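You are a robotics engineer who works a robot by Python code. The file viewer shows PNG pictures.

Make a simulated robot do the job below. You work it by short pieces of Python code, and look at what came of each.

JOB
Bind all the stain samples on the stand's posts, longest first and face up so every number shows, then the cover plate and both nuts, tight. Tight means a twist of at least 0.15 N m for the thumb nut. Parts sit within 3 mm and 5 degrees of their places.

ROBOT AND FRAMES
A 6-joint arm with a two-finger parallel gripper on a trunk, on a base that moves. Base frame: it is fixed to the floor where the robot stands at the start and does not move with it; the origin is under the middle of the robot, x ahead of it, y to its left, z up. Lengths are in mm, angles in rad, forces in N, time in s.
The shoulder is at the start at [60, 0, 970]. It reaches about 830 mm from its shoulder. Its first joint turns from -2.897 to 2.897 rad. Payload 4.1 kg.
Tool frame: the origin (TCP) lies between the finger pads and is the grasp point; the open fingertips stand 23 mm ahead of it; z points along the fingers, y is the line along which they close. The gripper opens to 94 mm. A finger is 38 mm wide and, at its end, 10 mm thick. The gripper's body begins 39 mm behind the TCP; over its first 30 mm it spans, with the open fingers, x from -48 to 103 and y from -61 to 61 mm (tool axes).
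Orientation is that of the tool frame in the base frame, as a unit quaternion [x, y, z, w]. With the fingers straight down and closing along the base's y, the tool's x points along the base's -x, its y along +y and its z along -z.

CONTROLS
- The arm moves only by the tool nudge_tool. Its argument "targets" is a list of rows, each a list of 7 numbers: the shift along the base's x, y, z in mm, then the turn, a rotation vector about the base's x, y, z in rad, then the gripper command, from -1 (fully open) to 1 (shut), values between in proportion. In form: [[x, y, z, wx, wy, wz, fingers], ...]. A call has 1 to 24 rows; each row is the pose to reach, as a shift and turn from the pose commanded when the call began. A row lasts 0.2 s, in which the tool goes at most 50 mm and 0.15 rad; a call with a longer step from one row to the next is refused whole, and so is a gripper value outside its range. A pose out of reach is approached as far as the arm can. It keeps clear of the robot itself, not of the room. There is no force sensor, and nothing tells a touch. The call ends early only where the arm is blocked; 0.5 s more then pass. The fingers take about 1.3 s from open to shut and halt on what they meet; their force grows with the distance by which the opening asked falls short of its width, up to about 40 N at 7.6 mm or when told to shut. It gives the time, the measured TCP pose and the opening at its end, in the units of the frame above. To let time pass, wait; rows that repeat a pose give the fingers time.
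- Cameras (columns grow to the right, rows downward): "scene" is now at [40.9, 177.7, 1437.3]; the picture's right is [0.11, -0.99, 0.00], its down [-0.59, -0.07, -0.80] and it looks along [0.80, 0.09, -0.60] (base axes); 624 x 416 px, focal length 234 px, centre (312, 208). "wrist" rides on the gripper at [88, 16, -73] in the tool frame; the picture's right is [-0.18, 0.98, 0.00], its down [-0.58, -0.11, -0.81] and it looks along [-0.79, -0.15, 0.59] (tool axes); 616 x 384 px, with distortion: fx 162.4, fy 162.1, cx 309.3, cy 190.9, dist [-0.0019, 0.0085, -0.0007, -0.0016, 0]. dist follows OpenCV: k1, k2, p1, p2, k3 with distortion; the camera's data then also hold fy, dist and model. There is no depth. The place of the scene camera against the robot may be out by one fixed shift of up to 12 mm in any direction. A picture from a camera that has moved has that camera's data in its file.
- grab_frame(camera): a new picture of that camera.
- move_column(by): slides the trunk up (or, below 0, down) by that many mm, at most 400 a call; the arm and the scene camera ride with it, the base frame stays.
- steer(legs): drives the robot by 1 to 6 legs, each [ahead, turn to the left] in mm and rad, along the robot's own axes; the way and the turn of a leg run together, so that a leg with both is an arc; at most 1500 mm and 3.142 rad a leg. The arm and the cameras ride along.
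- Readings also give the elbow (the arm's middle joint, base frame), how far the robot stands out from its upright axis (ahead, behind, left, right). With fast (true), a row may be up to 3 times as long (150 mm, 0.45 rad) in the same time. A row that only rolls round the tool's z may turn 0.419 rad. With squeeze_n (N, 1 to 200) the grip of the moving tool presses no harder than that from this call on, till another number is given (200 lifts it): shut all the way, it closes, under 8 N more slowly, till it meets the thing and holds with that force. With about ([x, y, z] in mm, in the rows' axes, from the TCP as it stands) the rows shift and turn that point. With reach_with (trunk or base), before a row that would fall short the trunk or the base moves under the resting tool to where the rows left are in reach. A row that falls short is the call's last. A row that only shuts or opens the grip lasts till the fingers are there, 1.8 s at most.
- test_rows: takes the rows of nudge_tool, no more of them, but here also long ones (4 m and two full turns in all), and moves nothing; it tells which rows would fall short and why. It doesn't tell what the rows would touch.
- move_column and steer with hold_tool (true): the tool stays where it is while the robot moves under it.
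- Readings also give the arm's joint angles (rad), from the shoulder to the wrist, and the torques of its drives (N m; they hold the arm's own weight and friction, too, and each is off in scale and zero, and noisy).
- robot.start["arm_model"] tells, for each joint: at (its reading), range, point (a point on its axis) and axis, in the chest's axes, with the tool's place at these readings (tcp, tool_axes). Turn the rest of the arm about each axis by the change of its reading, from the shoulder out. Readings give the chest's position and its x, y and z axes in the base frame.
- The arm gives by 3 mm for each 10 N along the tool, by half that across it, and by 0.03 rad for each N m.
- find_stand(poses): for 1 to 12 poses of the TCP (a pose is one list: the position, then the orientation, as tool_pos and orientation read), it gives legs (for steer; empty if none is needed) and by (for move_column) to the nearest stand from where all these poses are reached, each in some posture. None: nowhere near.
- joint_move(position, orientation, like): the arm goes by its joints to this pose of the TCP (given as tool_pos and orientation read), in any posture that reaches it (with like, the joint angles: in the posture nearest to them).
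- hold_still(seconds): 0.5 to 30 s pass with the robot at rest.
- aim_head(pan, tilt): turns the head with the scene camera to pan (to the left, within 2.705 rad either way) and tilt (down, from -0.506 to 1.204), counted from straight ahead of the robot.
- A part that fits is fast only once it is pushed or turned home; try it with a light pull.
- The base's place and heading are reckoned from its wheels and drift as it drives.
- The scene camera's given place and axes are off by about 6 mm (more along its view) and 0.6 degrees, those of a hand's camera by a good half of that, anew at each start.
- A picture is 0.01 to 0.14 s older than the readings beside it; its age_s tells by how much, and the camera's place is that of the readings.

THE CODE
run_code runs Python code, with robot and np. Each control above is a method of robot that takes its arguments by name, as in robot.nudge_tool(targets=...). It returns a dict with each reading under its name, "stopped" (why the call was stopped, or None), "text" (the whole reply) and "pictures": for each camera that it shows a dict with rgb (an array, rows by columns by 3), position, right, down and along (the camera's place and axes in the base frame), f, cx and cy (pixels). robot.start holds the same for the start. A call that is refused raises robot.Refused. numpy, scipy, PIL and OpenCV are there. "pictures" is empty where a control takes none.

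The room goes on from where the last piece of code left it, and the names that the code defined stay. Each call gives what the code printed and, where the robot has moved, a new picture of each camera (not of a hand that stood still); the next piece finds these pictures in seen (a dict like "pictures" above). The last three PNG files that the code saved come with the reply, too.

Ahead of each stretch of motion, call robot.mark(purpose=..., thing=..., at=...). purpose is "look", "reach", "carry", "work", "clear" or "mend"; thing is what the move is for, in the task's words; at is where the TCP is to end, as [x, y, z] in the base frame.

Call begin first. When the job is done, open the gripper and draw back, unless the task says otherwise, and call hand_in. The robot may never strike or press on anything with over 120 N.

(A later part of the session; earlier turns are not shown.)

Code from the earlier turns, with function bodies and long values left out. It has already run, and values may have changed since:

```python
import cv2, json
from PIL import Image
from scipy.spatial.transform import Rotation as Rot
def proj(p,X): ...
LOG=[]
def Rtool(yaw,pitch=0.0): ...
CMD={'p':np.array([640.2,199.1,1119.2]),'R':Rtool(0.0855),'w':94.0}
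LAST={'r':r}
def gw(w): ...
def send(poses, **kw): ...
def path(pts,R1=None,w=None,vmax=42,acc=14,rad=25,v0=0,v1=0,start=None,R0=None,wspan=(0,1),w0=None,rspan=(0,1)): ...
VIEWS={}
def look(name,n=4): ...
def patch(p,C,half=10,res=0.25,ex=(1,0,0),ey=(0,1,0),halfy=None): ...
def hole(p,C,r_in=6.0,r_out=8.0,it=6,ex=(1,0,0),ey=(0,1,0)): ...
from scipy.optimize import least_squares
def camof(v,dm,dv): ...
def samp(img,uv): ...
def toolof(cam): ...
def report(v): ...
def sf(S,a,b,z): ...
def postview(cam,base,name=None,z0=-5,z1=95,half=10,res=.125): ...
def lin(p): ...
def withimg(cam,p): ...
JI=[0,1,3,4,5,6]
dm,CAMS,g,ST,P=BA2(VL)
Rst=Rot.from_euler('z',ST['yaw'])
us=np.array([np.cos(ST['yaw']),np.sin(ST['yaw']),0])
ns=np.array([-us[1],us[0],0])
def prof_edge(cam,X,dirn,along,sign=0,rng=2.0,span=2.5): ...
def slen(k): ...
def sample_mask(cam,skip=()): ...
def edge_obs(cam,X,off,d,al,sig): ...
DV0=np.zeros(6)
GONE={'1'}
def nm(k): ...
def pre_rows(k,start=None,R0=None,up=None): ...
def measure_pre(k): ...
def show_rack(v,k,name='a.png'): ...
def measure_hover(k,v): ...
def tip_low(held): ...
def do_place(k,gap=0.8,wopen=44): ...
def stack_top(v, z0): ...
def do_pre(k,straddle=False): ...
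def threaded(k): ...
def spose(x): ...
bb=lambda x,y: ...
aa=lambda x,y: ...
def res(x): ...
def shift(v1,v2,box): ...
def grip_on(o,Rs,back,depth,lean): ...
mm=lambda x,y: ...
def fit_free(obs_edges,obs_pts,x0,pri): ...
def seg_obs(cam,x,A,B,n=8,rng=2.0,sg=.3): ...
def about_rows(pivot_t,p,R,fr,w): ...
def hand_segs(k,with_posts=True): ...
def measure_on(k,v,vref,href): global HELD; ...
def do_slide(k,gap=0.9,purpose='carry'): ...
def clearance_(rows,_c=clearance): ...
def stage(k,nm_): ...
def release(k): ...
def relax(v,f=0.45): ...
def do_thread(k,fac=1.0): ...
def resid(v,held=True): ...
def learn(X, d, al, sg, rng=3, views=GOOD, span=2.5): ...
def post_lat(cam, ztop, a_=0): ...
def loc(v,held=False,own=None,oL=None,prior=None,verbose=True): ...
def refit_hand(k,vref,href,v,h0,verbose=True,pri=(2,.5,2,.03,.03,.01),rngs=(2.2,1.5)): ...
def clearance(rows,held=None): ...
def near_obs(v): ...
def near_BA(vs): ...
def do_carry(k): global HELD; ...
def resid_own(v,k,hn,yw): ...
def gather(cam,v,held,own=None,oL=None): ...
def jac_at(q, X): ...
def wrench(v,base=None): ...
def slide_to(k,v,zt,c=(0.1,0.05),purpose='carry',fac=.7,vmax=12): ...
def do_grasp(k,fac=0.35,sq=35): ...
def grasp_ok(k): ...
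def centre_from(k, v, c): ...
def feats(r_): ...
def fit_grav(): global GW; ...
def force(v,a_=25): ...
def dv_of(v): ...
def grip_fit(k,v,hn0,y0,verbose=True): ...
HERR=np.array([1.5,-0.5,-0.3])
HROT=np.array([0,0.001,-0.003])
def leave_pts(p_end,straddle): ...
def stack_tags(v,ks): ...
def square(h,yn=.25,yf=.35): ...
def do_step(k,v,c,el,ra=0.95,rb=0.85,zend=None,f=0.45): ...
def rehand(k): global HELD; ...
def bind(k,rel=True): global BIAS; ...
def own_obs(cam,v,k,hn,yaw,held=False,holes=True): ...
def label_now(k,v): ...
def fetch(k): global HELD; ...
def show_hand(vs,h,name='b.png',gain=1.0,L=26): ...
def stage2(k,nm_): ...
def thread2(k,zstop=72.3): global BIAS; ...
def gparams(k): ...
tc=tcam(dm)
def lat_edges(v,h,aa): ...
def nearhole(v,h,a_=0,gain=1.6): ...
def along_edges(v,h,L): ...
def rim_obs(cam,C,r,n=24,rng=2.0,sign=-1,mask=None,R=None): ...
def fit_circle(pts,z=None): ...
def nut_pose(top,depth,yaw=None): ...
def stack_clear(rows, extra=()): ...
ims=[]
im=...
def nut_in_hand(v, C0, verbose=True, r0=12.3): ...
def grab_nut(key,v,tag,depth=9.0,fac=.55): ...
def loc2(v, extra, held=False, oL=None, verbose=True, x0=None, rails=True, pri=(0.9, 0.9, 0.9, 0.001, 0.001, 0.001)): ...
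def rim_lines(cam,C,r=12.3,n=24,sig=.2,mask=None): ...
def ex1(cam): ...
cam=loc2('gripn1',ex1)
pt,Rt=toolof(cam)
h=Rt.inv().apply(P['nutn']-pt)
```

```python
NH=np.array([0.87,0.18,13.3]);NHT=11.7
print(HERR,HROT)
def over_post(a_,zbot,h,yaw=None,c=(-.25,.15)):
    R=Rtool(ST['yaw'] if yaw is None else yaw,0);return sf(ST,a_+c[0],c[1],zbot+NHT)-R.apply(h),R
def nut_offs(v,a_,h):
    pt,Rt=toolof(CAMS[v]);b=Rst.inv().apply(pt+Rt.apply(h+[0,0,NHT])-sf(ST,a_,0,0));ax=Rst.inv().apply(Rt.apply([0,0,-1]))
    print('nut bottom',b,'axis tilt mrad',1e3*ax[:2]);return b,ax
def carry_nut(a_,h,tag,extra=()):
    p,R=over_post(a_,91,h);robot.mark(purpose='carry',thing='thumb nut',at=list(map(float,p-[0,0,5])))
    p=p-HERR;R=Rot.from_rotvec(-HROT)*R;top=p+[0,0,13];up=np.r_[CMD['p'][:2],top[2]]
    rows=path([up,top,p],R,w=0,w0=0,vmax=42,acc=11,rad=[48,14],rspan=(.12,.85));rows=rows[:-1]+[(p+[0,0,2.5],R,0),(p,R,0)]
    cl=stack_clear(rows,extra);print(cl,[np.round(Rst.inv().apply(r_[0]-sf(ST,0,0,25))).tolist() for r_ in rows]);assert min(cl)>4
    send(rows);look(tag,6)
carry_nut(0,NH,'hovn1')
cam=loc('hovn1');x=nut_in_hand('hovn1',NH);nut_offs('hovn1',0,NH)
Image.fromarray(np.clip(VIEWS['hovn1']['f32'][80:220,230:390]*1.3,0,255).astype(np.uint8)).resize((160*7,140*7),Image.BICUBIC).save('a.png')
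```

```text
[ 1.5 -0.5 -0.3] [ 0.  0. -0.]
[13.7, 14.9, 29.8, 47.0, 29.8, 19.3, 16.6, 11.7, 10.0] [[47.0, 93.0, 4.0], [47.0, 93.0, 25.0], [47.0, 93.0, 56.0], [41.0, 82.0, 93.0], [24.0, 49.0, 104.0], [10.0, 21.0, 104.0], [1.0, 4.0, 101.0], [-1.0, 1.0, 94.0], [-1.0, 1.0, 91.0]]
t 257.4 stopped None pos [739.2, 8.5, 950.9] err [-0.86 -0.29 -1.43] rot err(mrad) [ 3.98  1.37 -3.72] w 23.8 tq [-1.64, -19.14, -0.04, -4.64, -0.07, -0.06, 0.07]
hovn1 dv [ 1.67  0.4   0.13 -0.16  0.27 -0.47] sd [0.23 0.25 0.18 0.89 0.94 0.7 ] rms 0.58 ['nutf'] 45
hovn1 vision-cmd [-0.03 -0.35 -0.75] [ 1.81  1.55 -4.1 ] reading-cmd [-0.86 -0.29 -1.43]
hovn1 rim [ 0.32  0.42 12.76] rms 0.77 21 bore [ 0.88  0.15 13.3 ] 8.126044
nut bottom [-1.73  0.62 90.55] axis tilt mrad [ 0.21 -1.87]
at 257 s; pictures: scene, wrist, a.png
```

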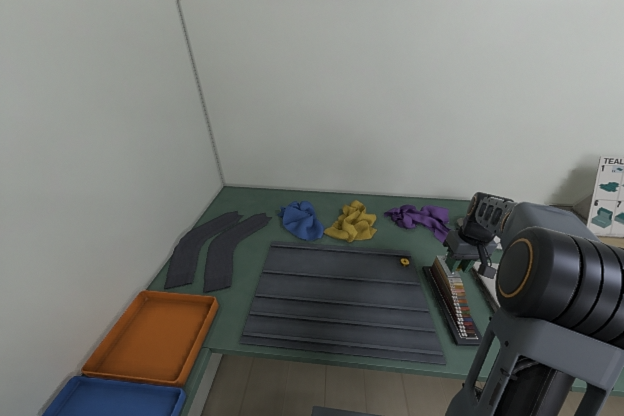

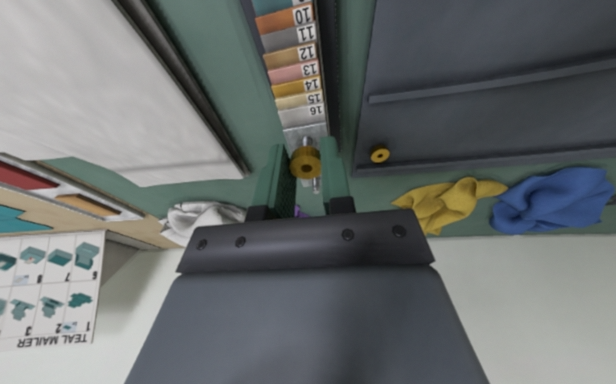

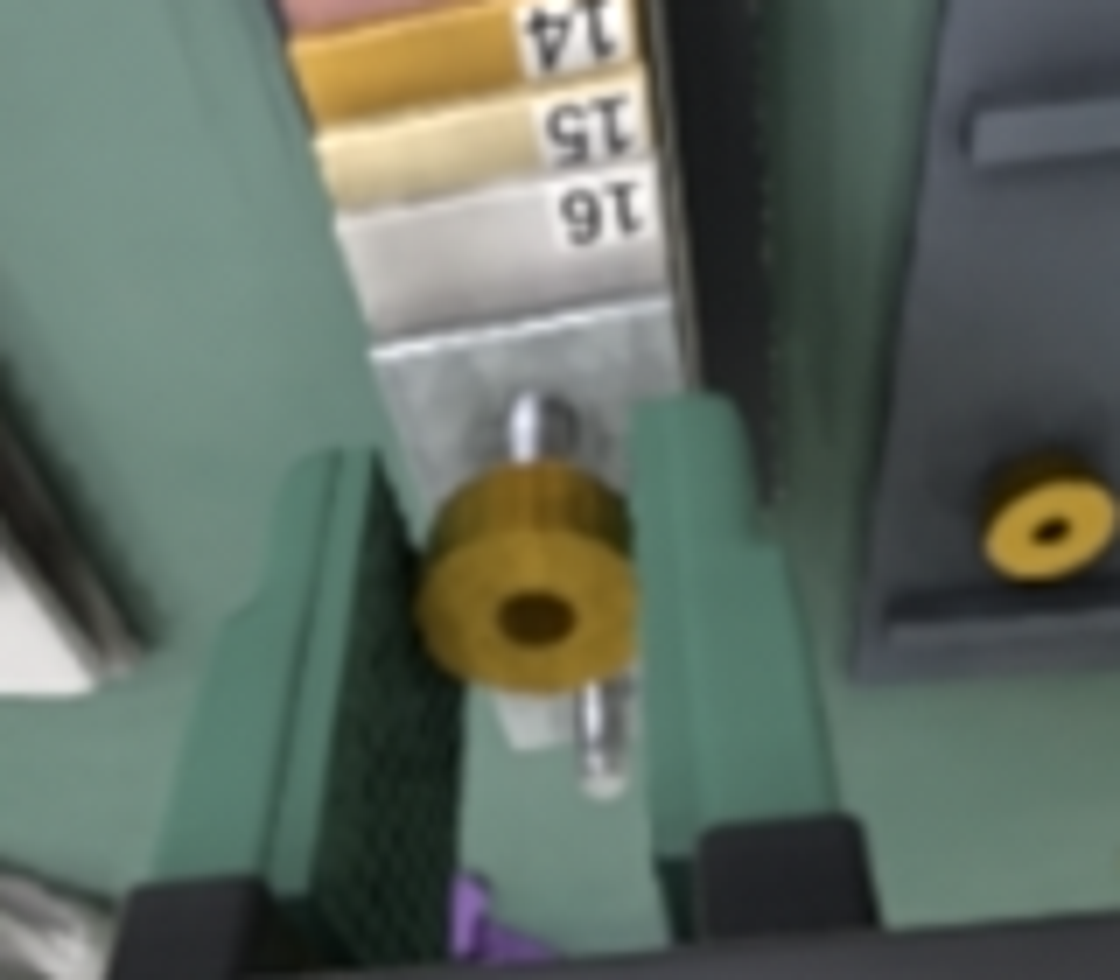

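```python
def ridge(cam,X,d,al,rng=2.5,span=3):
    ss=np.arange(-rng-1,rng+1.01,.1);Gd=X+np.linspace(-span,span,7)[:,None,None]*al+ss[None,:,None]*d
    pr=samp(lin(cam),proj(cam,Gd.reshape(-1,3)).reshape(7,-1,2)).mean(0).mean(1);j=np.argmax(pr*(abs(ss)<=rng));w=np.clip(pr-(pr[j]+np.median(pr))/2,0,None)*(abs(ss-ss[j])<1.5)
    return (w*ss).sum()/w.sum()
def stack_marks(v):
    cam=CAMS[v];o=[]
    o.append(np.mean([ridge(cam,sf(ST,-14,b_,67),us,ns) for b_ in(-10,0,10)]))
    for n_ in(16,15,14,13,12):
        L_=slen(str(n_));es=[prof_edge(cam,sf(ST,-L_,b_,3.9*n_),us,ns,0,2.5,3) for b_ in(-10,-3)];o.append(np.mean([e[0] for e in es if e]))
    o2=[]
    for n_ in(16,15,14,13):
        e=prof_edge(cam,sf(ST,-slen(str(n_))+5,-18,3.9*n_),ns,us,0,2.5,2);o2.append(e[0] if e else np.nan)
    print(v,np.round(cam['position']-sf(ST,0,0,0)),np.array(o),np.array(o2))
for v in('relc','mcbc','thrc','hovc','hovn1'): stack_marks(v)
ims=[]
for v in('relc','hovn1'):
    im,A,B=patch(CAMS[v],sf(ST,50,0,87),half=10,halfy=8,res=.04,ex=-us,ey=-ns);im=np.clip(im*1.3,0,255).astype(np.uint8).copy();cv2.circle(im,(200,250),80,(255,0,0),1);ims.append(im)
im,A,B=patch(CAMS['relc'],sf(ST,0,0,87),half=10,halfy=8,res=.04,ex=-us,ey=-ns);im=np.clip(im*1.3,0,255).astype(np.uint8).copy();cv2.circle(im,(200,250),80,(255,0,0),1);ims.append(im)
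Image.fromarray(np.hstack(ims)).save('a.png')
```

```text
relc [-65.   7. 158.] [ 0.82 -0.88  0.11  0.34  0.27  0.08] [ 0.3   0.03 -0.29 -0.2 ]
mcbc [-65.   7. 158.] [ 1.79 -0.73  0.18  0.43  0.32  0.09] [ 0.13 -0.09 -0.38 -0.32]
thrc [-67.   6. 162.] [ 2.77 -0.88  0.02  0.32  0.23 -0.06] [ 0.21 -0.02 -0.32 -0.17]
hovc [-66.   8. 185.] [-2.62 -1.   -0.14  0.22  0.17  0.88] [ 0.36  0.16  0.04 -0.1 ]
hovn1 [-89.   3. 186.] [ 0.7  -1.22 -0.32  0.04 -0.05 -0.24] [0.51 0.16 0.13 0.05]
at 257 s; pictures: a.png
```

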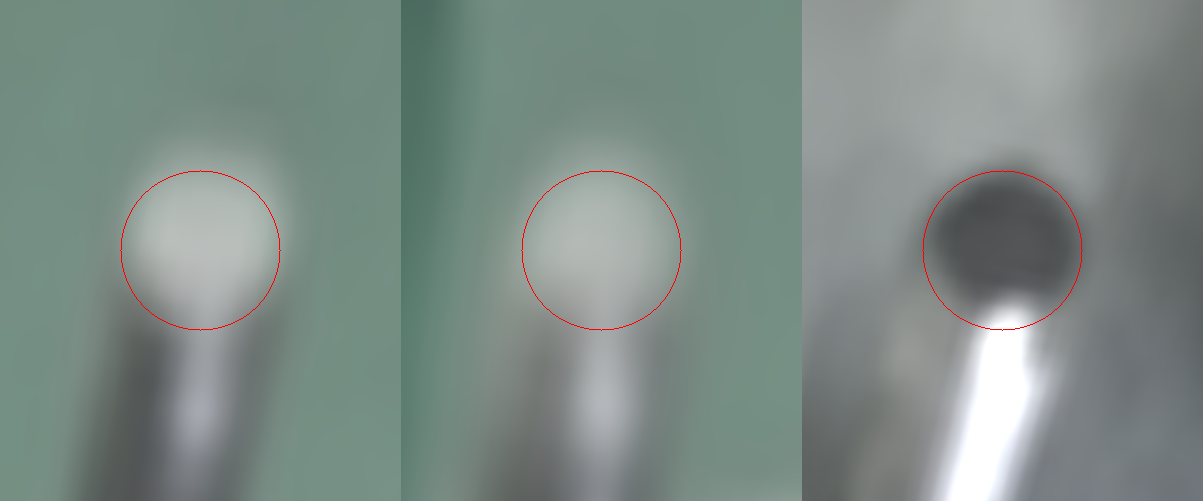

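```python
def nut_state(v,a_,h,n=6):
    look(v,n);cam=loc(v);c=withimg(tc,VIEWS[v]);b=hole(c,h,5.2,7);print('bore in hand',b[0],round(float(b[2]),2));o=nut_offs(v,a_,h);print('load',force(v));return o
b,ax=nut_offs('hovn1',0,NH);rx=relax('hovn1',.45);print(rx)
d=np.array([0.0,0.15,0])-(b-rx);d[2]=0
p0=CMD['p']+Rst.apply(d);R=CMD['R'];z=b[2]-rx[2]
send([(p0+[0,0,zz-z],R,0) for zz in(89.3,87.6,86.3,85.2)])
nut_state('setn1',0,NH)
Image.fromarray(np.clip(VIEWS['setn1']['f32'][80:220,230:390]*1.3,0,255).astype(np.uint8)).resize((160*7,140*7),Image.BICUBIC).save('a.png')
```

```text
nut bottom [-1.73  0.62 90.55] axis tilt mrad [ 0.21 -1.87]
[-0.44  0.15 -0.25]
t 258.4 stopped None pos [741.5, 8.3, 945.7] err [ 0.12 -0.41 -1.03] rot err(mrad) [ 1.99  1.18 -3.72] w 23.8 tq [-1.16, -18.39, -0.16, -4.89, 0.02, -0.03, 0.02]
setn1 dv [ 1.35  0.23 -0.6  -0.08  0.25 -0.89] sd [0.22 0.25 0.17 0.87 0.93 0.73] rms 0.52 ['nutf'] 45
setn1 vision-cmd [ 0.84 -0.36 -1.17] [ 0.94  1.35 -4.78] reading-cmd [ 0.12 -0.41 -1.03]
bore in hand [ 0.86  0.13 13.3 ] 8.11
nut bottom [ 0.41  0.11 84.54] axis tilt mrad [ 0.17 -0.98]
load [-0.1  0.  -0.5]
at 258 s; pictures: scene, wrist, a.png
```

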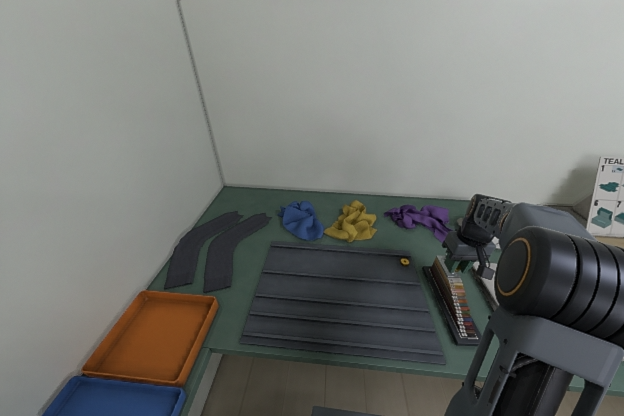

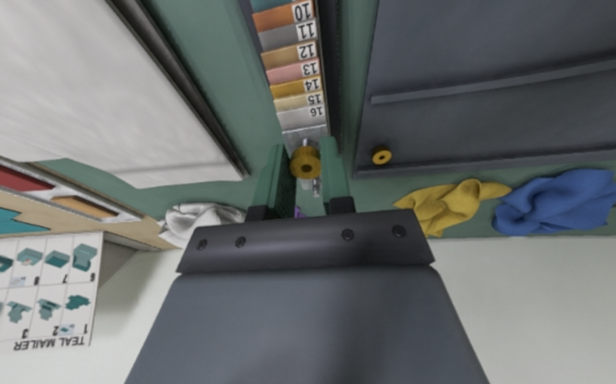

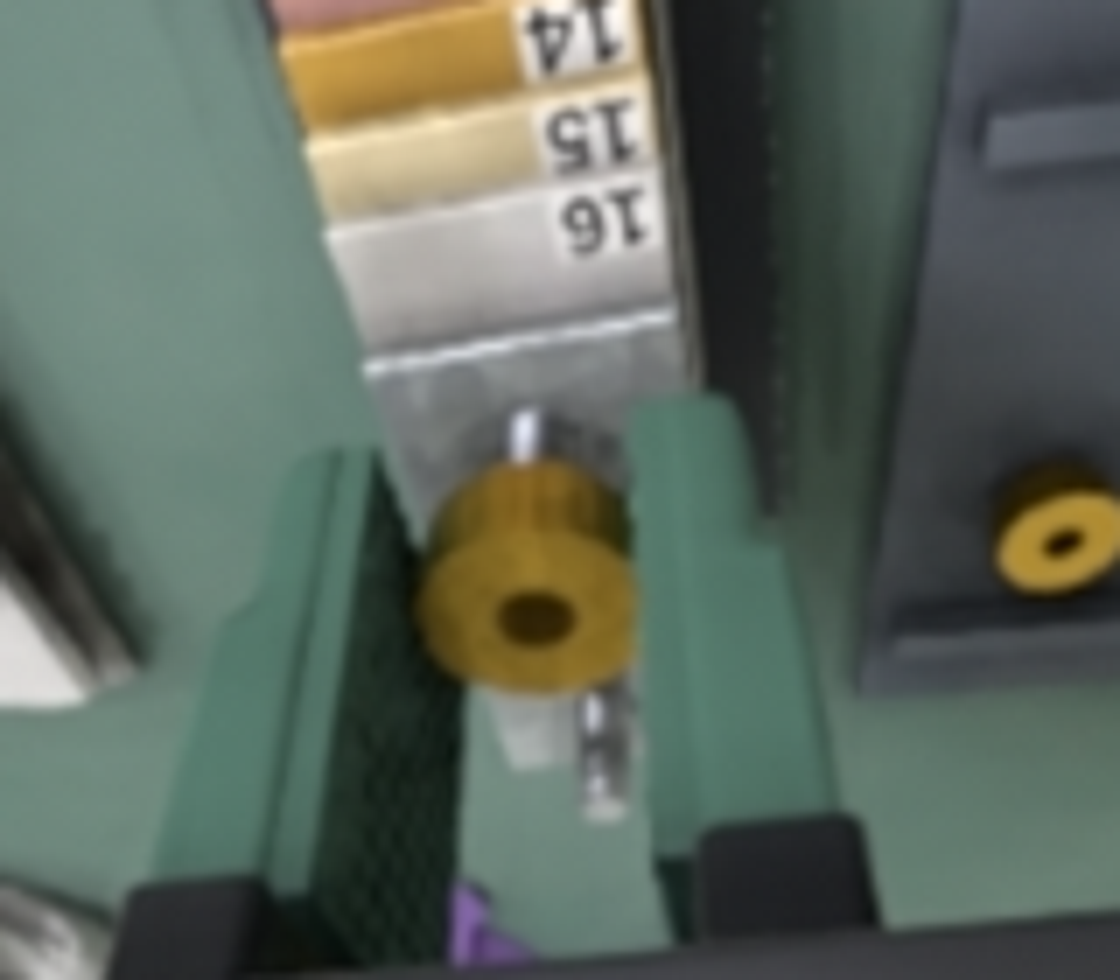

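```python
p0=CMD['p']-us*.2;R=CMD['R']
send([(p0+[0,0,-dz],R,0) for dz in(1.2,2.2,3.0)])
nut_state('setn1b',0,NH);
```

```text
t 259.1 stopped None pos [741.3, 8.2, 942.2] err [ 0.12 -0.47 -1.53] rot err(mrad) [ 1.99  1.18 -3.72] w 23.8 tq [-1.28, -18.28, -0.14, -4.6, -0.01, -0.02, 0.05]
setn1b dv [ 1.21 -1.09 -0.31 -0.75 -0.09  0.49] sd [0.21 0.29 0.17 1.05 0.91 0.71] rms 0.49 ['nutf'] 45
setn1b vision-cmd [ 1.02 -0.3   0.04] [ 1.04  2.33 -5.41] reading-cmd [ 0.12 -0.47 -1.53]
bore in hand [ 0.86  0.12 13.3 ] 8.1
nut bottom [ 0.38  0.15 82.74] axis tilt mrad [ 1.12 -1.27]
load [-0.1  0.1  0.1]
at 259 s; pictures: scene, wrist
```

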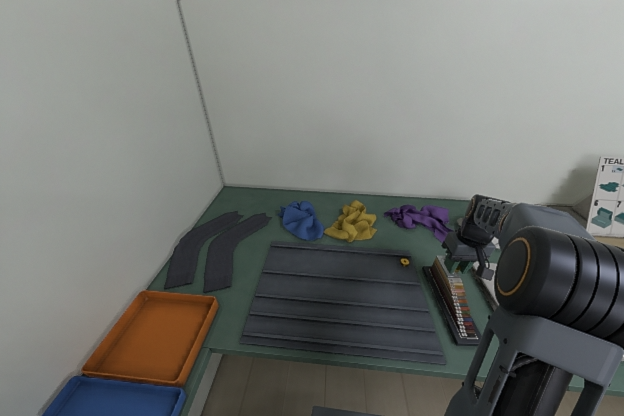

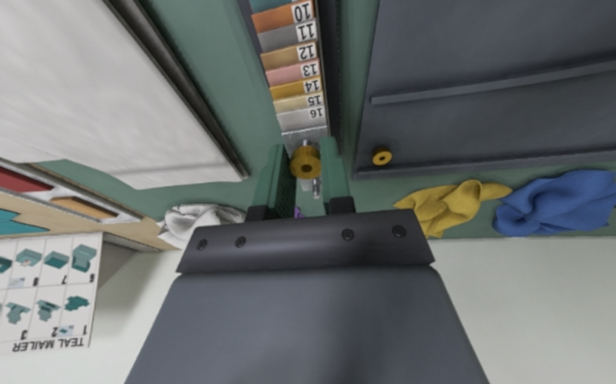

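```python
def quick_load():
    VIEWS['_q']=dict(r={k:v for k,v in LAST['r'].items() if k!='pictures'});return force('_q')
for i in range(4):
    p0=CMD['p'].copy();R=CMD['R']
    send([(p0+[0,0,-dz],R,0) for dz in(1.7,3.2)])
    F=quick_load();print(F)
    if F[2]>2.2 or np.hypot(F[0],F[1])>3: break
nut_state('setn1c',0,NH);
Image.fromarray(np.clip(VIEWS['setn1c']['f32'][80:220,230:390]*1.3,0,255).astype(np.uint8)).resize((160*7,140*7),Image.BICUBIC).save('a.png')
```

```text
t 259.9 stopped None pos [741.5, 8.2, 939.3] err [ 0.32 -0.47 -1.23] rot err(mrad) [ 3.8   3.36 -3.72] w 23.8 tq [-1.39, -19.66, 0.18, -4.6, 0.16, -0.14, 0.03]
[-0.7 -0.4 -0.7]
t 260.3 stopped None pos [741.4, 8.3, 937.7] err [ 0.22 -0.37  0.37] rot err(mrad) [ 1.99  1.18 -3.72] w 23.8 tq [-1.34, -17.55, -0.17, -4.44, 0.07, -0.22, 0.05]
[-1.3  0.2  1.8]
t 260.9 stopped None pos [741.4, 8.3, 937.7] err [ 0.22 -0.37  3.57] rot err(mrad) [ 2.18 -0.81 -3.72] w 23.8 tq [-0.99, -12.57, -0.27, -2.86, -0.02, -0.13, 0.05]
[-1.9  0.8  9. ]
setn1c dv [-0.02 -0.04 -0.65 -0.16  0.4  -0.86] sd [0.22 0.24 0.17 0.87 0.95 0.75] rms 0.44 ['nutf'] 44
setn1c vision-cmd [ 0.61 -0.43  3.94] [ 1.64  0.72 -4.56] reading-cmd [ 0.22 -0.37  3.57]
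bore in hand [-1.06 -0.54 13.3 ] 4.8
nut bottom [-0.01  0.1  77.04] axis tilt mrad [-0.58 -1.56]
load [-1.9  0.8  9. ]
at 261 s; pictures: scene, wrist, a.png
```

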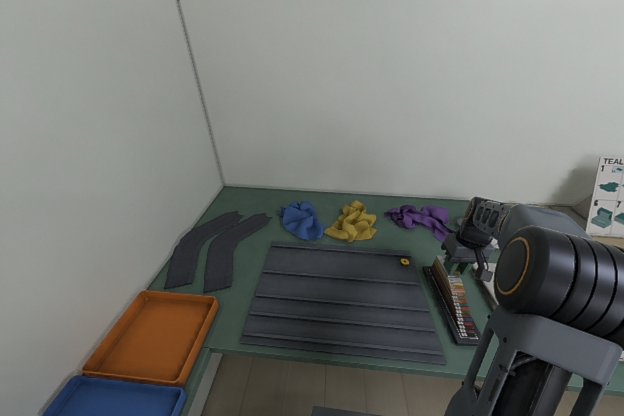

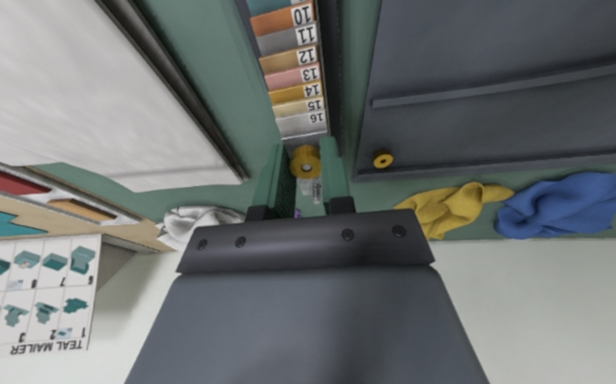

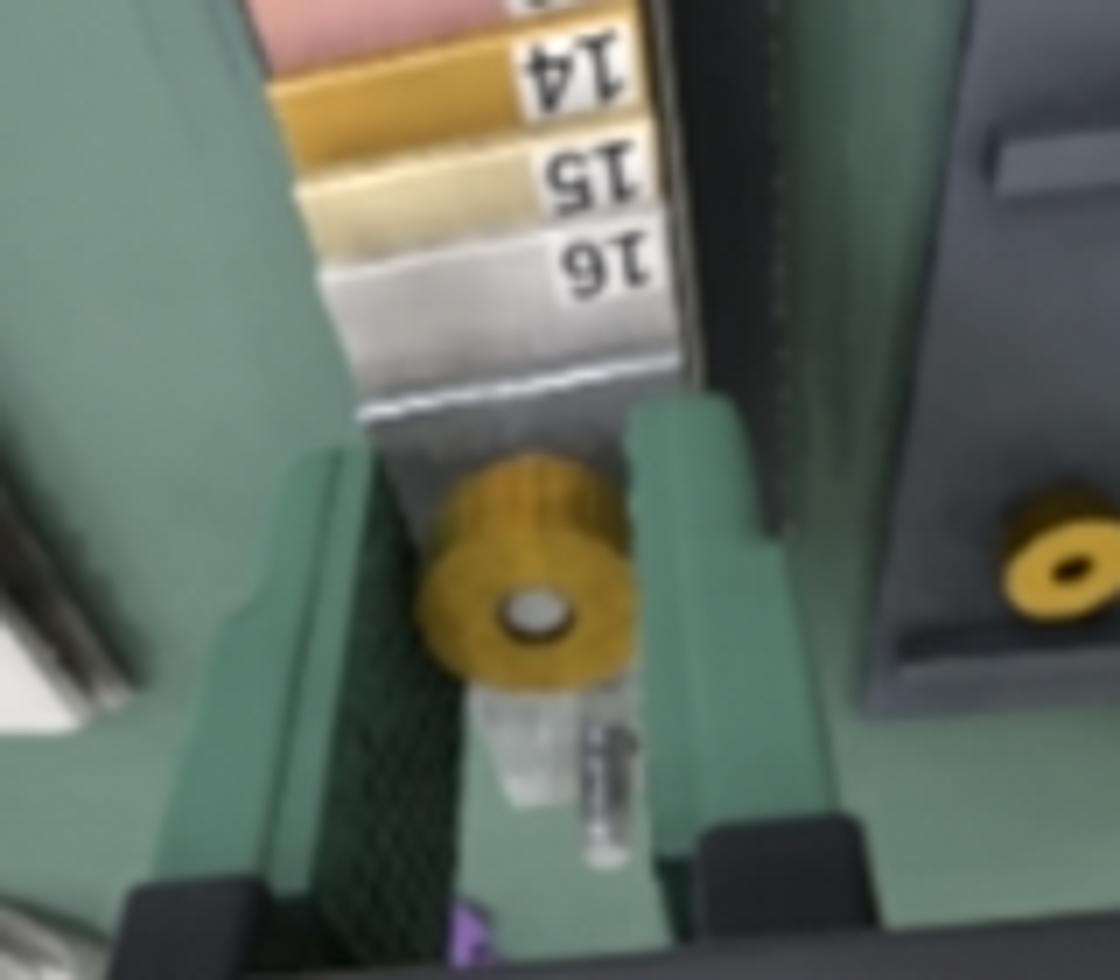

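```python
def turn_rows(ang,dz=0,h=None,w=0,shift=(0,0),vmax=.41,acc=.21,p0=None,R0=None,dz0=0):
    # roll by ang (positive = clockwise from above) about the vertical through the tool point h
    p0=CMD['p'] if p0 is None else p0;R0=CMD['R'] if R0 is None else R0;h=np.zeros(3) if h is None else np.array(h,float);c=p0+R0.apply(h);n=1
    while True:
        k_=np.arange(n);v=np.minimum(vmax,np.minimum(acc*(k_+1),acc*(n-k_)))
        if v.sum()>=abs(ang): break
        n+=1
    out=[]
    for f in np.cumsum(v)/v.sum():
        R=R0*Rot.from_rotvec([0,0,ang*f]);out.append((c-R.apply(h)+np.array([shift[0]*f,shift[1]*f,dz0+dz*f]),R,w))
    return out
print(LAST['r']['joint angles'],1e3*Rst.inv().apply(CMD['R'].apply([0,0,-1]))[:2])
robot.mark(purpose='work',thing='thumb nut',at=list(map(float,CMD['p'])))
rows=turn_rows(1.6,dz=-.3,h=NH,dz0=2.6)
send(rows);print(LAST['r']['joint angles'])
look('tn1a',4);print(quick_load())
Image.fromarray(np.clip(VIEWS['tn1a']['f32'][80:220,230:390]*1.3,0,255).astype(np.uint8)).resize((160*7,140*7),Image.BICUBIC).save('a.png')
```

```text
[0.367, 0.398, 0.0, 1.672, 0.003, 1.072, -0.463] [-0.98  0.18]
Traceback (most recent call last):
  File "code123", line 15, in <module>
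    send(rows);print(LAST['r']['joint angles'])
    ~~~~^^^^^^
  File "code6", line 12, in send
    r=robot.nudge_tool(targets=rows,**kw)
Refused: row 1 steps farther than a row can; nothing moved
at 261 s; pictures: scene, wrist
```

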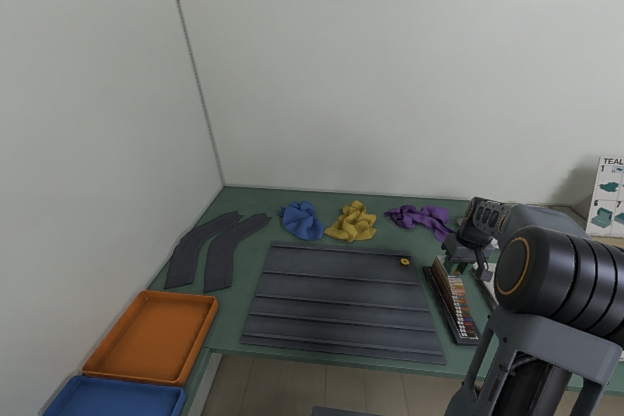

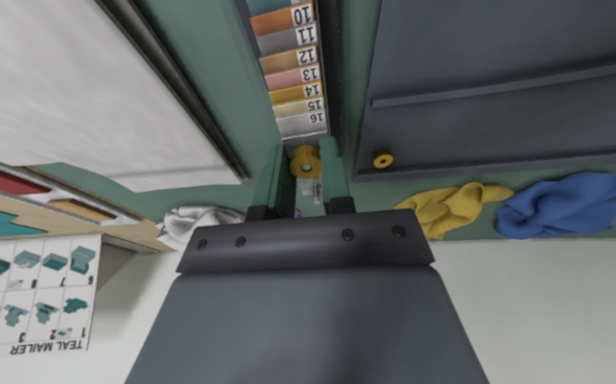

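```python
def send(poses,quiet=False,**kw):
    rows=[];prev=np.zeros(3)
    for p,R,w in poses:
        rv=(R*CMD['R'].inv()).as_rotvec();a=np.linalg.norm(rv)
        if a>1e-6:
            alt=rv*(1-2*np.pi/a)
            if np.linalg.norm(alt-prev)<np.linalg.norm(rv-prev): rv=alt
        prev=rv;rows.append(list(map(float,np.array(p)-CMD['p']))+list(map(float,rv))+[gw(w)])
    r=robot.nudge_tool(targets=rows,**kw)
    CMD['p']=np.array(poses[-1][0],float);CMD['R']=poses[-1][1];CMD['w']=poses[-1][2];LAST['r']=r
    Rm=Rot.from_quat(r['orientation'])
    LOG.append(dict(cmd=CMD['p'].copy(),R=CMD['R'],r={k:v for k,v in r.items() if k!='pictures'}))
    if not quiet or r['stopped']: print('t',r['clock'],'stopped',r['stopped'],'pos',r['tool_pos'],'err',np.array(r['tool_pos'])-CMD['p'],'rot err(mrad)',1000*(Rm*CMD['R'].inv()).as_rotvec(),'w',r['gripper_width'],'q7',r['joint angles'][6],'tq',r['joint torques'])
    if r['stopped']: print(r['text'])
    return r
first=turn_rows(.14,h=NH,dz0=2.6);rows=first+turn_rows(1.46,dz=-.3,h=NH,p0=first[-1][0],R0=first[-1][1],acc=.28)
try: send(rows);print('plain ok')
except robot.Refused as e:
    print(e);send(rows,fast=True)
look('tn1a',4);print(quick_load())
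Image.fromarray(np.clip(VIEWS['tn1a']['f32'][80:220,230:390]*1.3,0,255).astype(np.uint8)).resize((160*7,140*7),Image.BICUBIC).save('a.png')
```

```text
t 262.6 stopped None pos [740.0, 6.8, 937.1] err [-0.25 -1.    0.67] rot err(mrad) [ 1.3   2.52 -1.85] w 23.8 q7 1.134 tq [-1.63, -16.5, -0.05, -4.37, 0.21, -0.6, 0.1]
plain ok
[-3.8  0.6  4.4]
at 263 s; pictures: scene, wrist, a.png
```

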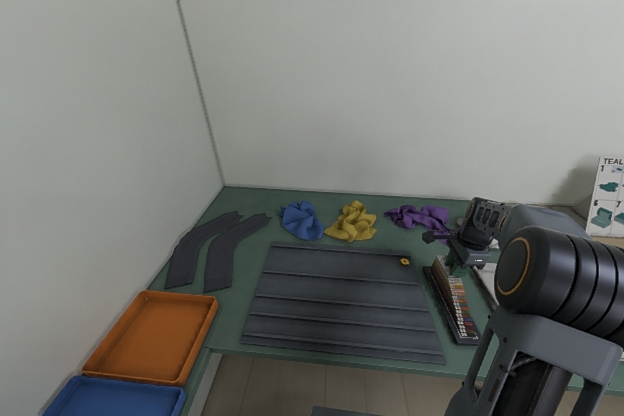

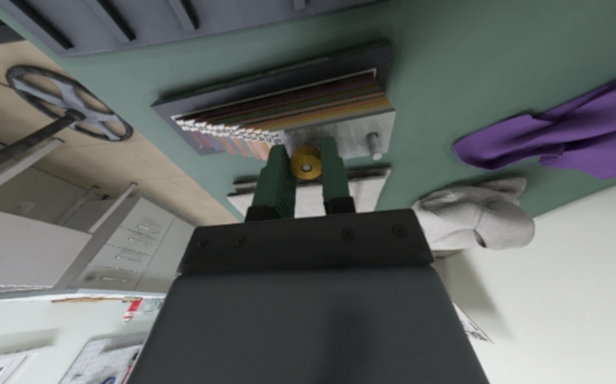

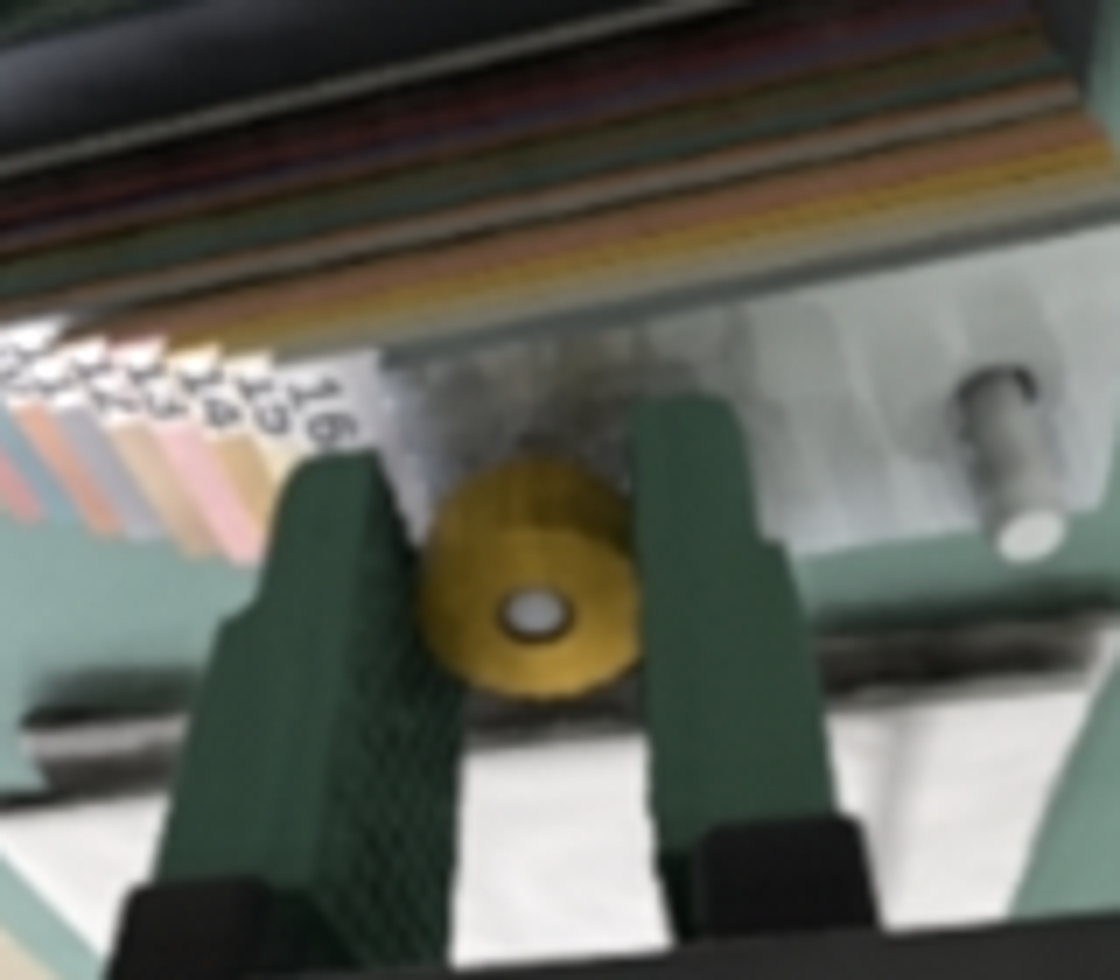

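```python
def post_in_hand(v,z=15.0):
    # bright post top seen in the bore: its height in the tool frame, given it is on the nut's axis
    c=withimg(tc,VIEWS[v]);im,A,B=patch(c,[NH[0],NH[1],13.3],half=16,halfy=7,res=.1);I=im[...,2]
    w=np.clip(I-(np.percentile(I,99.7)+np.median(I))/2,0,None)*(np.abs(A)<9);x=(w*A).sum()/w.sum();y=(w*B).sum()/w.sum()
    o=c['position'];dz=x*(13.3-o[2])/(o[0]-NH[0]-x);print(v,'post top offset',round(x,2),round(y,2),'-> below nut top',round(dz,2));return dz
post_in_hand('setn1c');post_in_hand('tn1a')
send(turn_rows(1.7,dz=-.35,h=NH,shift=(-.25,0)));look('tn1b',4);print(quick_load());post_in_hand('tn1b')
Image.fromarray(np.clip(VIEWS['tn1b']['f32'][80:220,230:390]*1.3,0,255).astype(np.uint8)).resize((160*7,140*7),Image.BICUBIC).save('a.png')
```

```text
setn1c post top offset 1.3 0.53 -> below nut top 1.3
tn1a post top offset 0.91 0.23 -> below nut top 0.91
t 264.2 stopped None pos [739.1, 8.2, 937.7] err [-0.07 -0.64  1.62] rot err(mrad) [-4.03  2.95 -1.55] w 23.8 q7 2.841 tq [-2.36, -16.09, -0.14, -3.97, 0.64, -0.29, 0.03]
[-3.7 -2.   5.5]
code125:4: RuntimeWarning: invalid value encountered in scalar divide
  w=np.clip(I-(np.percentile(I,99.7)+np.median(I))/2,0,None)*(np.abs(A)<9);x=(w*A).sum()/w.sum();y=(w*B).sum()/w.sum()
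tn1b post top offset nan nan -> below nut top nan
at 264 s; pictures: scene, wrist, a.png
```

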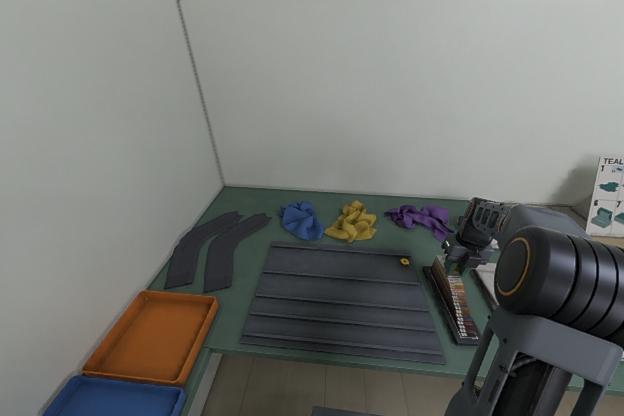

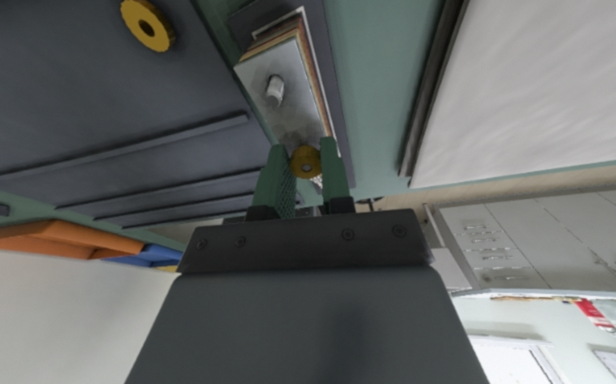

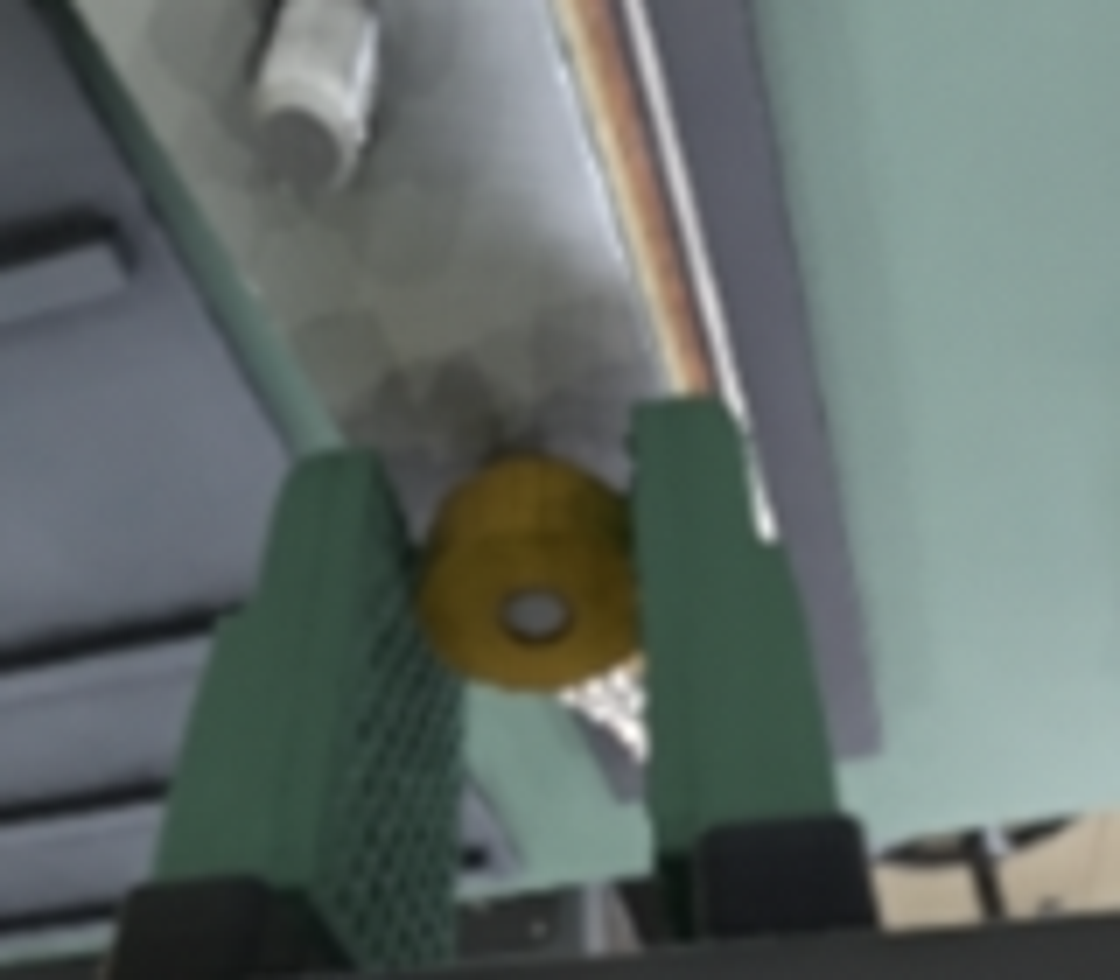

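```python
def post_in_hand(v,h=None):
    h=NH if h is None else h
    c=withimg(tc,VIEWS[v]);im,A,B=patch(c,h,half=8,halfy=6,res=.1);I=im[...,2];m=np.hypot(A,B)<6
    w=np.clip(I-(I[m].max()+np.percentile(I[m],20))/2,0,None)*m;x=(w*A).sum()/w.sum();y=(w*B).sum()/w.sum()
    print(v,'post top offset',round(x,2),round(y,2));return x
for v in('setn1c','tn1a','tn1b'):
    post_in_hand(v)
for v in('tn1a','tn1b'):
    loc(v,oL=.3);nut_offs(v,0,NH)
ims=[]
for v in('setn1c','tn1a','tn1b'):
    c=withimg(tc,VIEWS[v]);im,A,B=patch(c,NH,half=20,halfy=15,res=.06,ex=(-1,0,0),ey=(0,-1,0));im=np.clip(im*1.6,0,255).astype(np.uint8).copy()
    cv2.circle(im,(250,333),int(12.3/.06),(0,255,0),1);cv2.circle(im,(250,333),int(4/.06),(0,255,0),1);ims.append(im)
Image.fromarray(np.hstack(ims)).save('a.png')
```

```text
setn1c post top offset 1.32 0.52
tn1a post top offset 0.92 0.23
tn1b post top offset 0.77 0.34
tn1a dv [-0.9   1.39 -0.84  0.43  0.24  0.41] sd [0.31 0.21 0.34 1.07 1.02 1.02] rms 0.70 [] 12
tn1a vision-cmd [ 0.46 -0.47  1.14] [-1.28 -0.33 -0.67] reading-cmd [-0.25 -1.    0.67]
nut bottom [-0.15  0.   76.54] axis tilt mrad [-1.07  1.5 ]
tn1b dv [ 0.32  1.63  0.59  2.17 -3.26 11.9 ] sd [0.32 0.49 0.19 1.68 1.57 1.28] rms 1.92 ['nutf'] 49
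tn1b vision-cmd [ 0.21 -0.92  1.7 ] [-1.32 -0.17  8.93] reading-cmd [-0.07 -0.64  1.62]
nut bottom [-0.73 -0.34 76.75] axis tilt mrad [-0.92  1.5 ]
at 264 s; pictures: a.png
```

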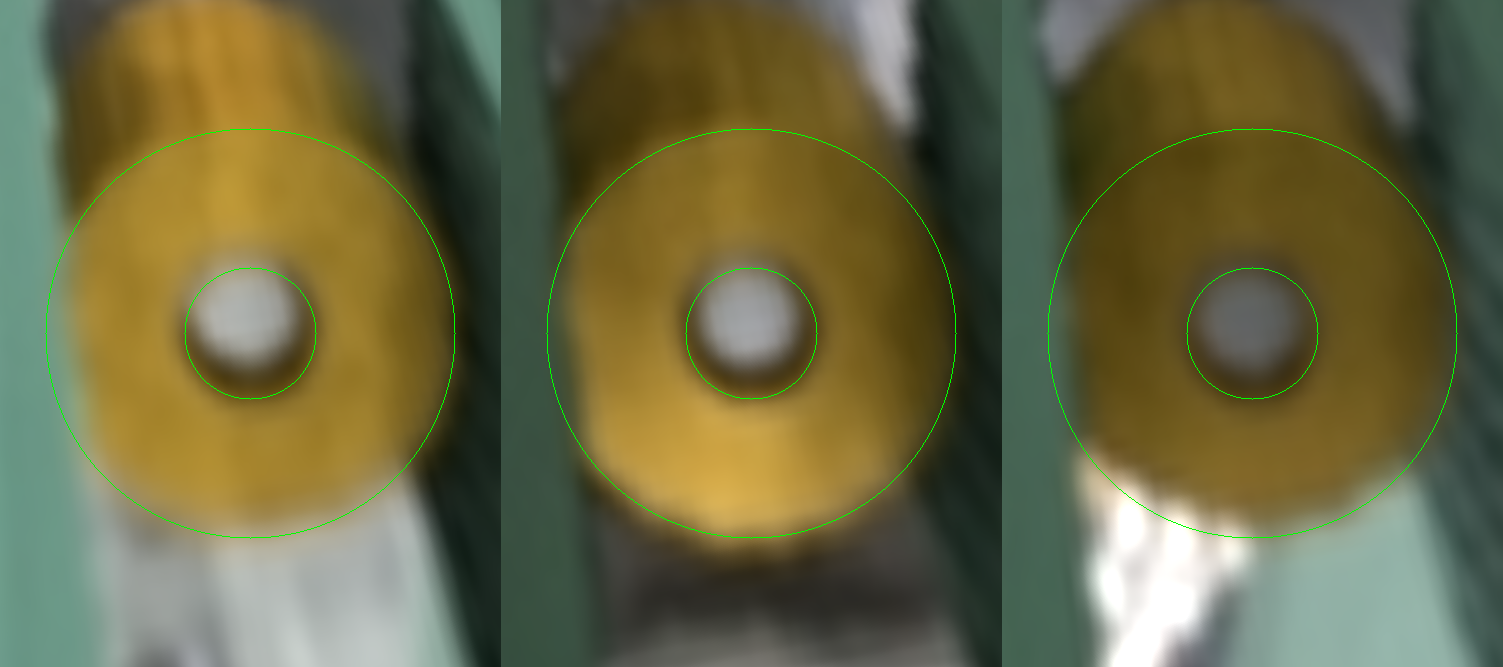

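```python
AX=(CMD['p']+CMD['R'].apply(NH))[:2].copy();print('axis cmd',AX,'in stand',Rst.inv().apply(np.r_[AX,0]-sf(ST,0,0,0))[:2])
t_loaded=np.array(LAST['r']['joint torques'])
robot.mark(purpose='work',thing='thumb nut',at=list(map(float,CMD['p'])))
send([(CMD['p'],CMD['R'],32)])
VIEWS['_o']=dict(r={k:v for k,v in LAST['r'].items() if k!='pictures'})
print('load before opening',wrench('tn1b',np.array(LAST['r']['joint torques'])[JI])[0],'free reading',force('_o'))
rows=turn_rows(-5.68,dz=2.3,w=32,shift=AX-CMD['p'][:2]);print(len(rows),min(stack_clear(rows)))
print(robot.test_rows(targets=[list(map(float,r_[0]-CMD['p']))+list(map(float,CMD['R'].apply([0,0,-5.68*(i+1)/len(rows)])))+[0] for i,r_ in enumerate(rows)])['text'])
```

```text
axis cmd [740.06   8.69] in stand [-0.78  0.63]
t 265.0 stopped None pos [739.7, 9.1, 935.3] err [ 0.53  0.26 -0.78] rot err(mrad) [-4.03  2.95 -1.55] w 31.7 q7 2.843 tq [-1.35, -19.02, -0.32, -4.54, -0.02, -0.06, 0.02]
load before opening (0, [-2.7, -2.3, 4.4], 10.8) free reading [-0.4  0.1  1. ]
15 9.6
every row is in reach
at 265 s; pictures: scene, wrist
```

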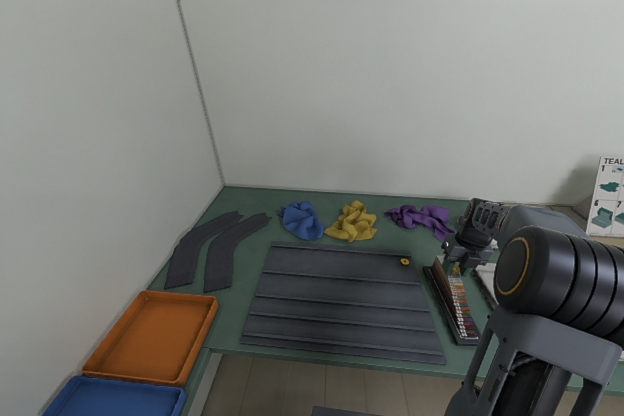

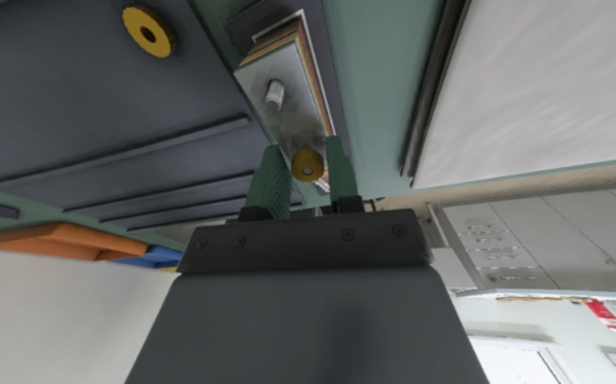

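```python
AX=AX+Rst.apply([-.25,-.1,0])[:2]
rows=turn_rows(-5.68,dz=2.0,w=32,shift=AX-CMD['p'][:2])
send(rows+[(rows[-1][0],rows[-1][1],0)],squeeze_n=12);print(quick_load())
look('tn1c',4)
def show_nut(vs,z=13.3,name='a.png'):
    ims=[]
    for v in vs:
        c=withimg(tc,VIEWS[v]);im,A,B=patch(c,[0,0.2,z],half=24,halfy=17,res=.08,ex=(-1,0,0),ey=(0,-1,0));im=np.clip(im*1.6,0,255).astype(np.uint8).copy()
        cv2.circle(im,(212,300),int(12.3/.08),(0,255,0),1);cv2.circle(im,(212,300),int(4/.08),(0,255,0),1);ims.append(im)
    Image.fromarray(np.hstack(ims)).save(name)
show_nut(['tn1b','tn1c'])
```

```text
t 269.5 stopped None pos [740.7, 7.2, 937.2] err [ 0.87 -1.34 -0.88] rot err(mrad) [-0.    1.    3.73] w 24.4 q7 -2.848 tq [-1.28, -19.1, -0.17, -4.49, -0.05, -0.02, 0.0]
[-0.1  0.1  0.9]
at 270 s; pictures: scene, wrist, a.png
```

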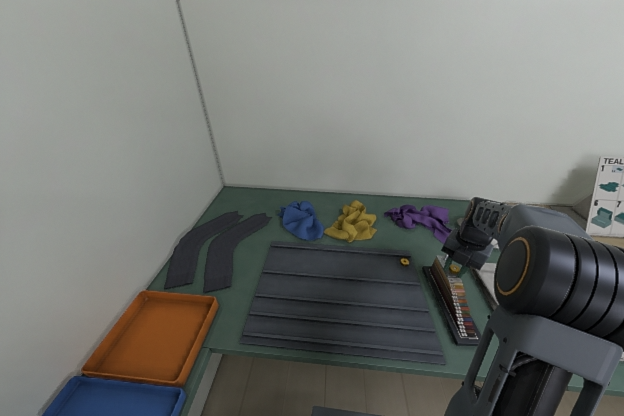

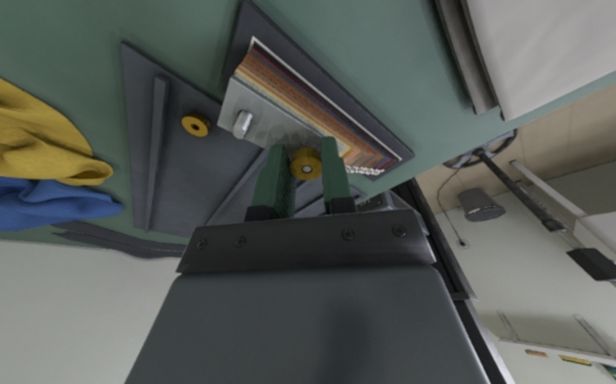

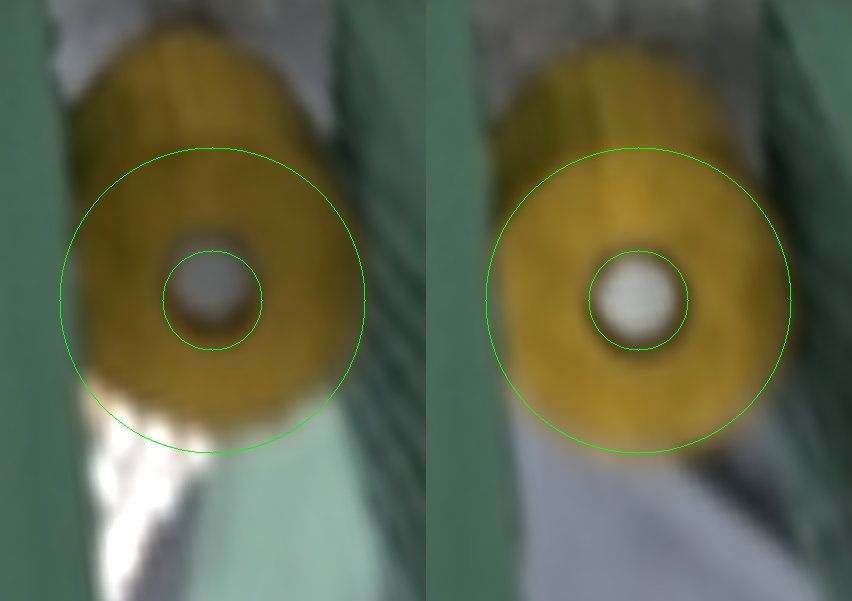

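```python
def protr(v):
    # post top against the nut's rim centre, both seen on the plane z=13.3 of the tool
    c=withimg(tc,VIEWS[v]);im,A,B=patch(c,[0,0.2,13.3],half=24,halfy=11,res=.1);Y=(im[...,0]+im[...,1])/2-im[...,2];S_=Y/(im.mean(2)+8)
    row=S_[:,85:136].mean(1);a=A[:,0];top=np.median(row[(a>5)&(a<9)])
    j=np.where((row>top*.5)&(a<-7)&(a>-18))[0];far=a[j.min()] if len(j) else np.nan
    g_=(S_<top*.35)&(np.hypot(A+3,B*1.6)<9);x=A[g_].min() if g_.any() else np.nan
    print(v,'nut far rim %.2f  post far edge %.2f  diff %.2f'%(far,x,x-far));return x-far
send(turn_rows(5.7,dz=-1.45));print(quick_load());look('tn1d',4)
for v in('setn1c','tn1a','tn1b','tn1c','tn1d'): protr(v)
show_nut(['tn1b','tn1c','tn1d'])
```

```text
t 272.9 stopped None pos [741.3, 8.0, 935.5] err [ 1.47 -0.54 -1.13] rot err(mrad) [-0.01  3.   -3.54] w 24.4 q7 2.855 tq [-1.31, -17.56, -0.17, -3.59, 0.0, -0.19, 0.07]
[-1.4  0.5  4.6]
setn1c nut far rim -10.50  post far edge -12.00  diff -1.50
tn1a nut far rim -13.30  post far edge -1.30  diff 12.00
tn1b nut far rim -10.00  post far edge -12.00  diff -2.00
tn1c nut far rim -11.70  post far edge -3.20  diff 8.50
tn1d nut far rim -11.40  post far edge -3.80  diff 7.60
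at 273 s; pictures: scene, wrist, a.png
```

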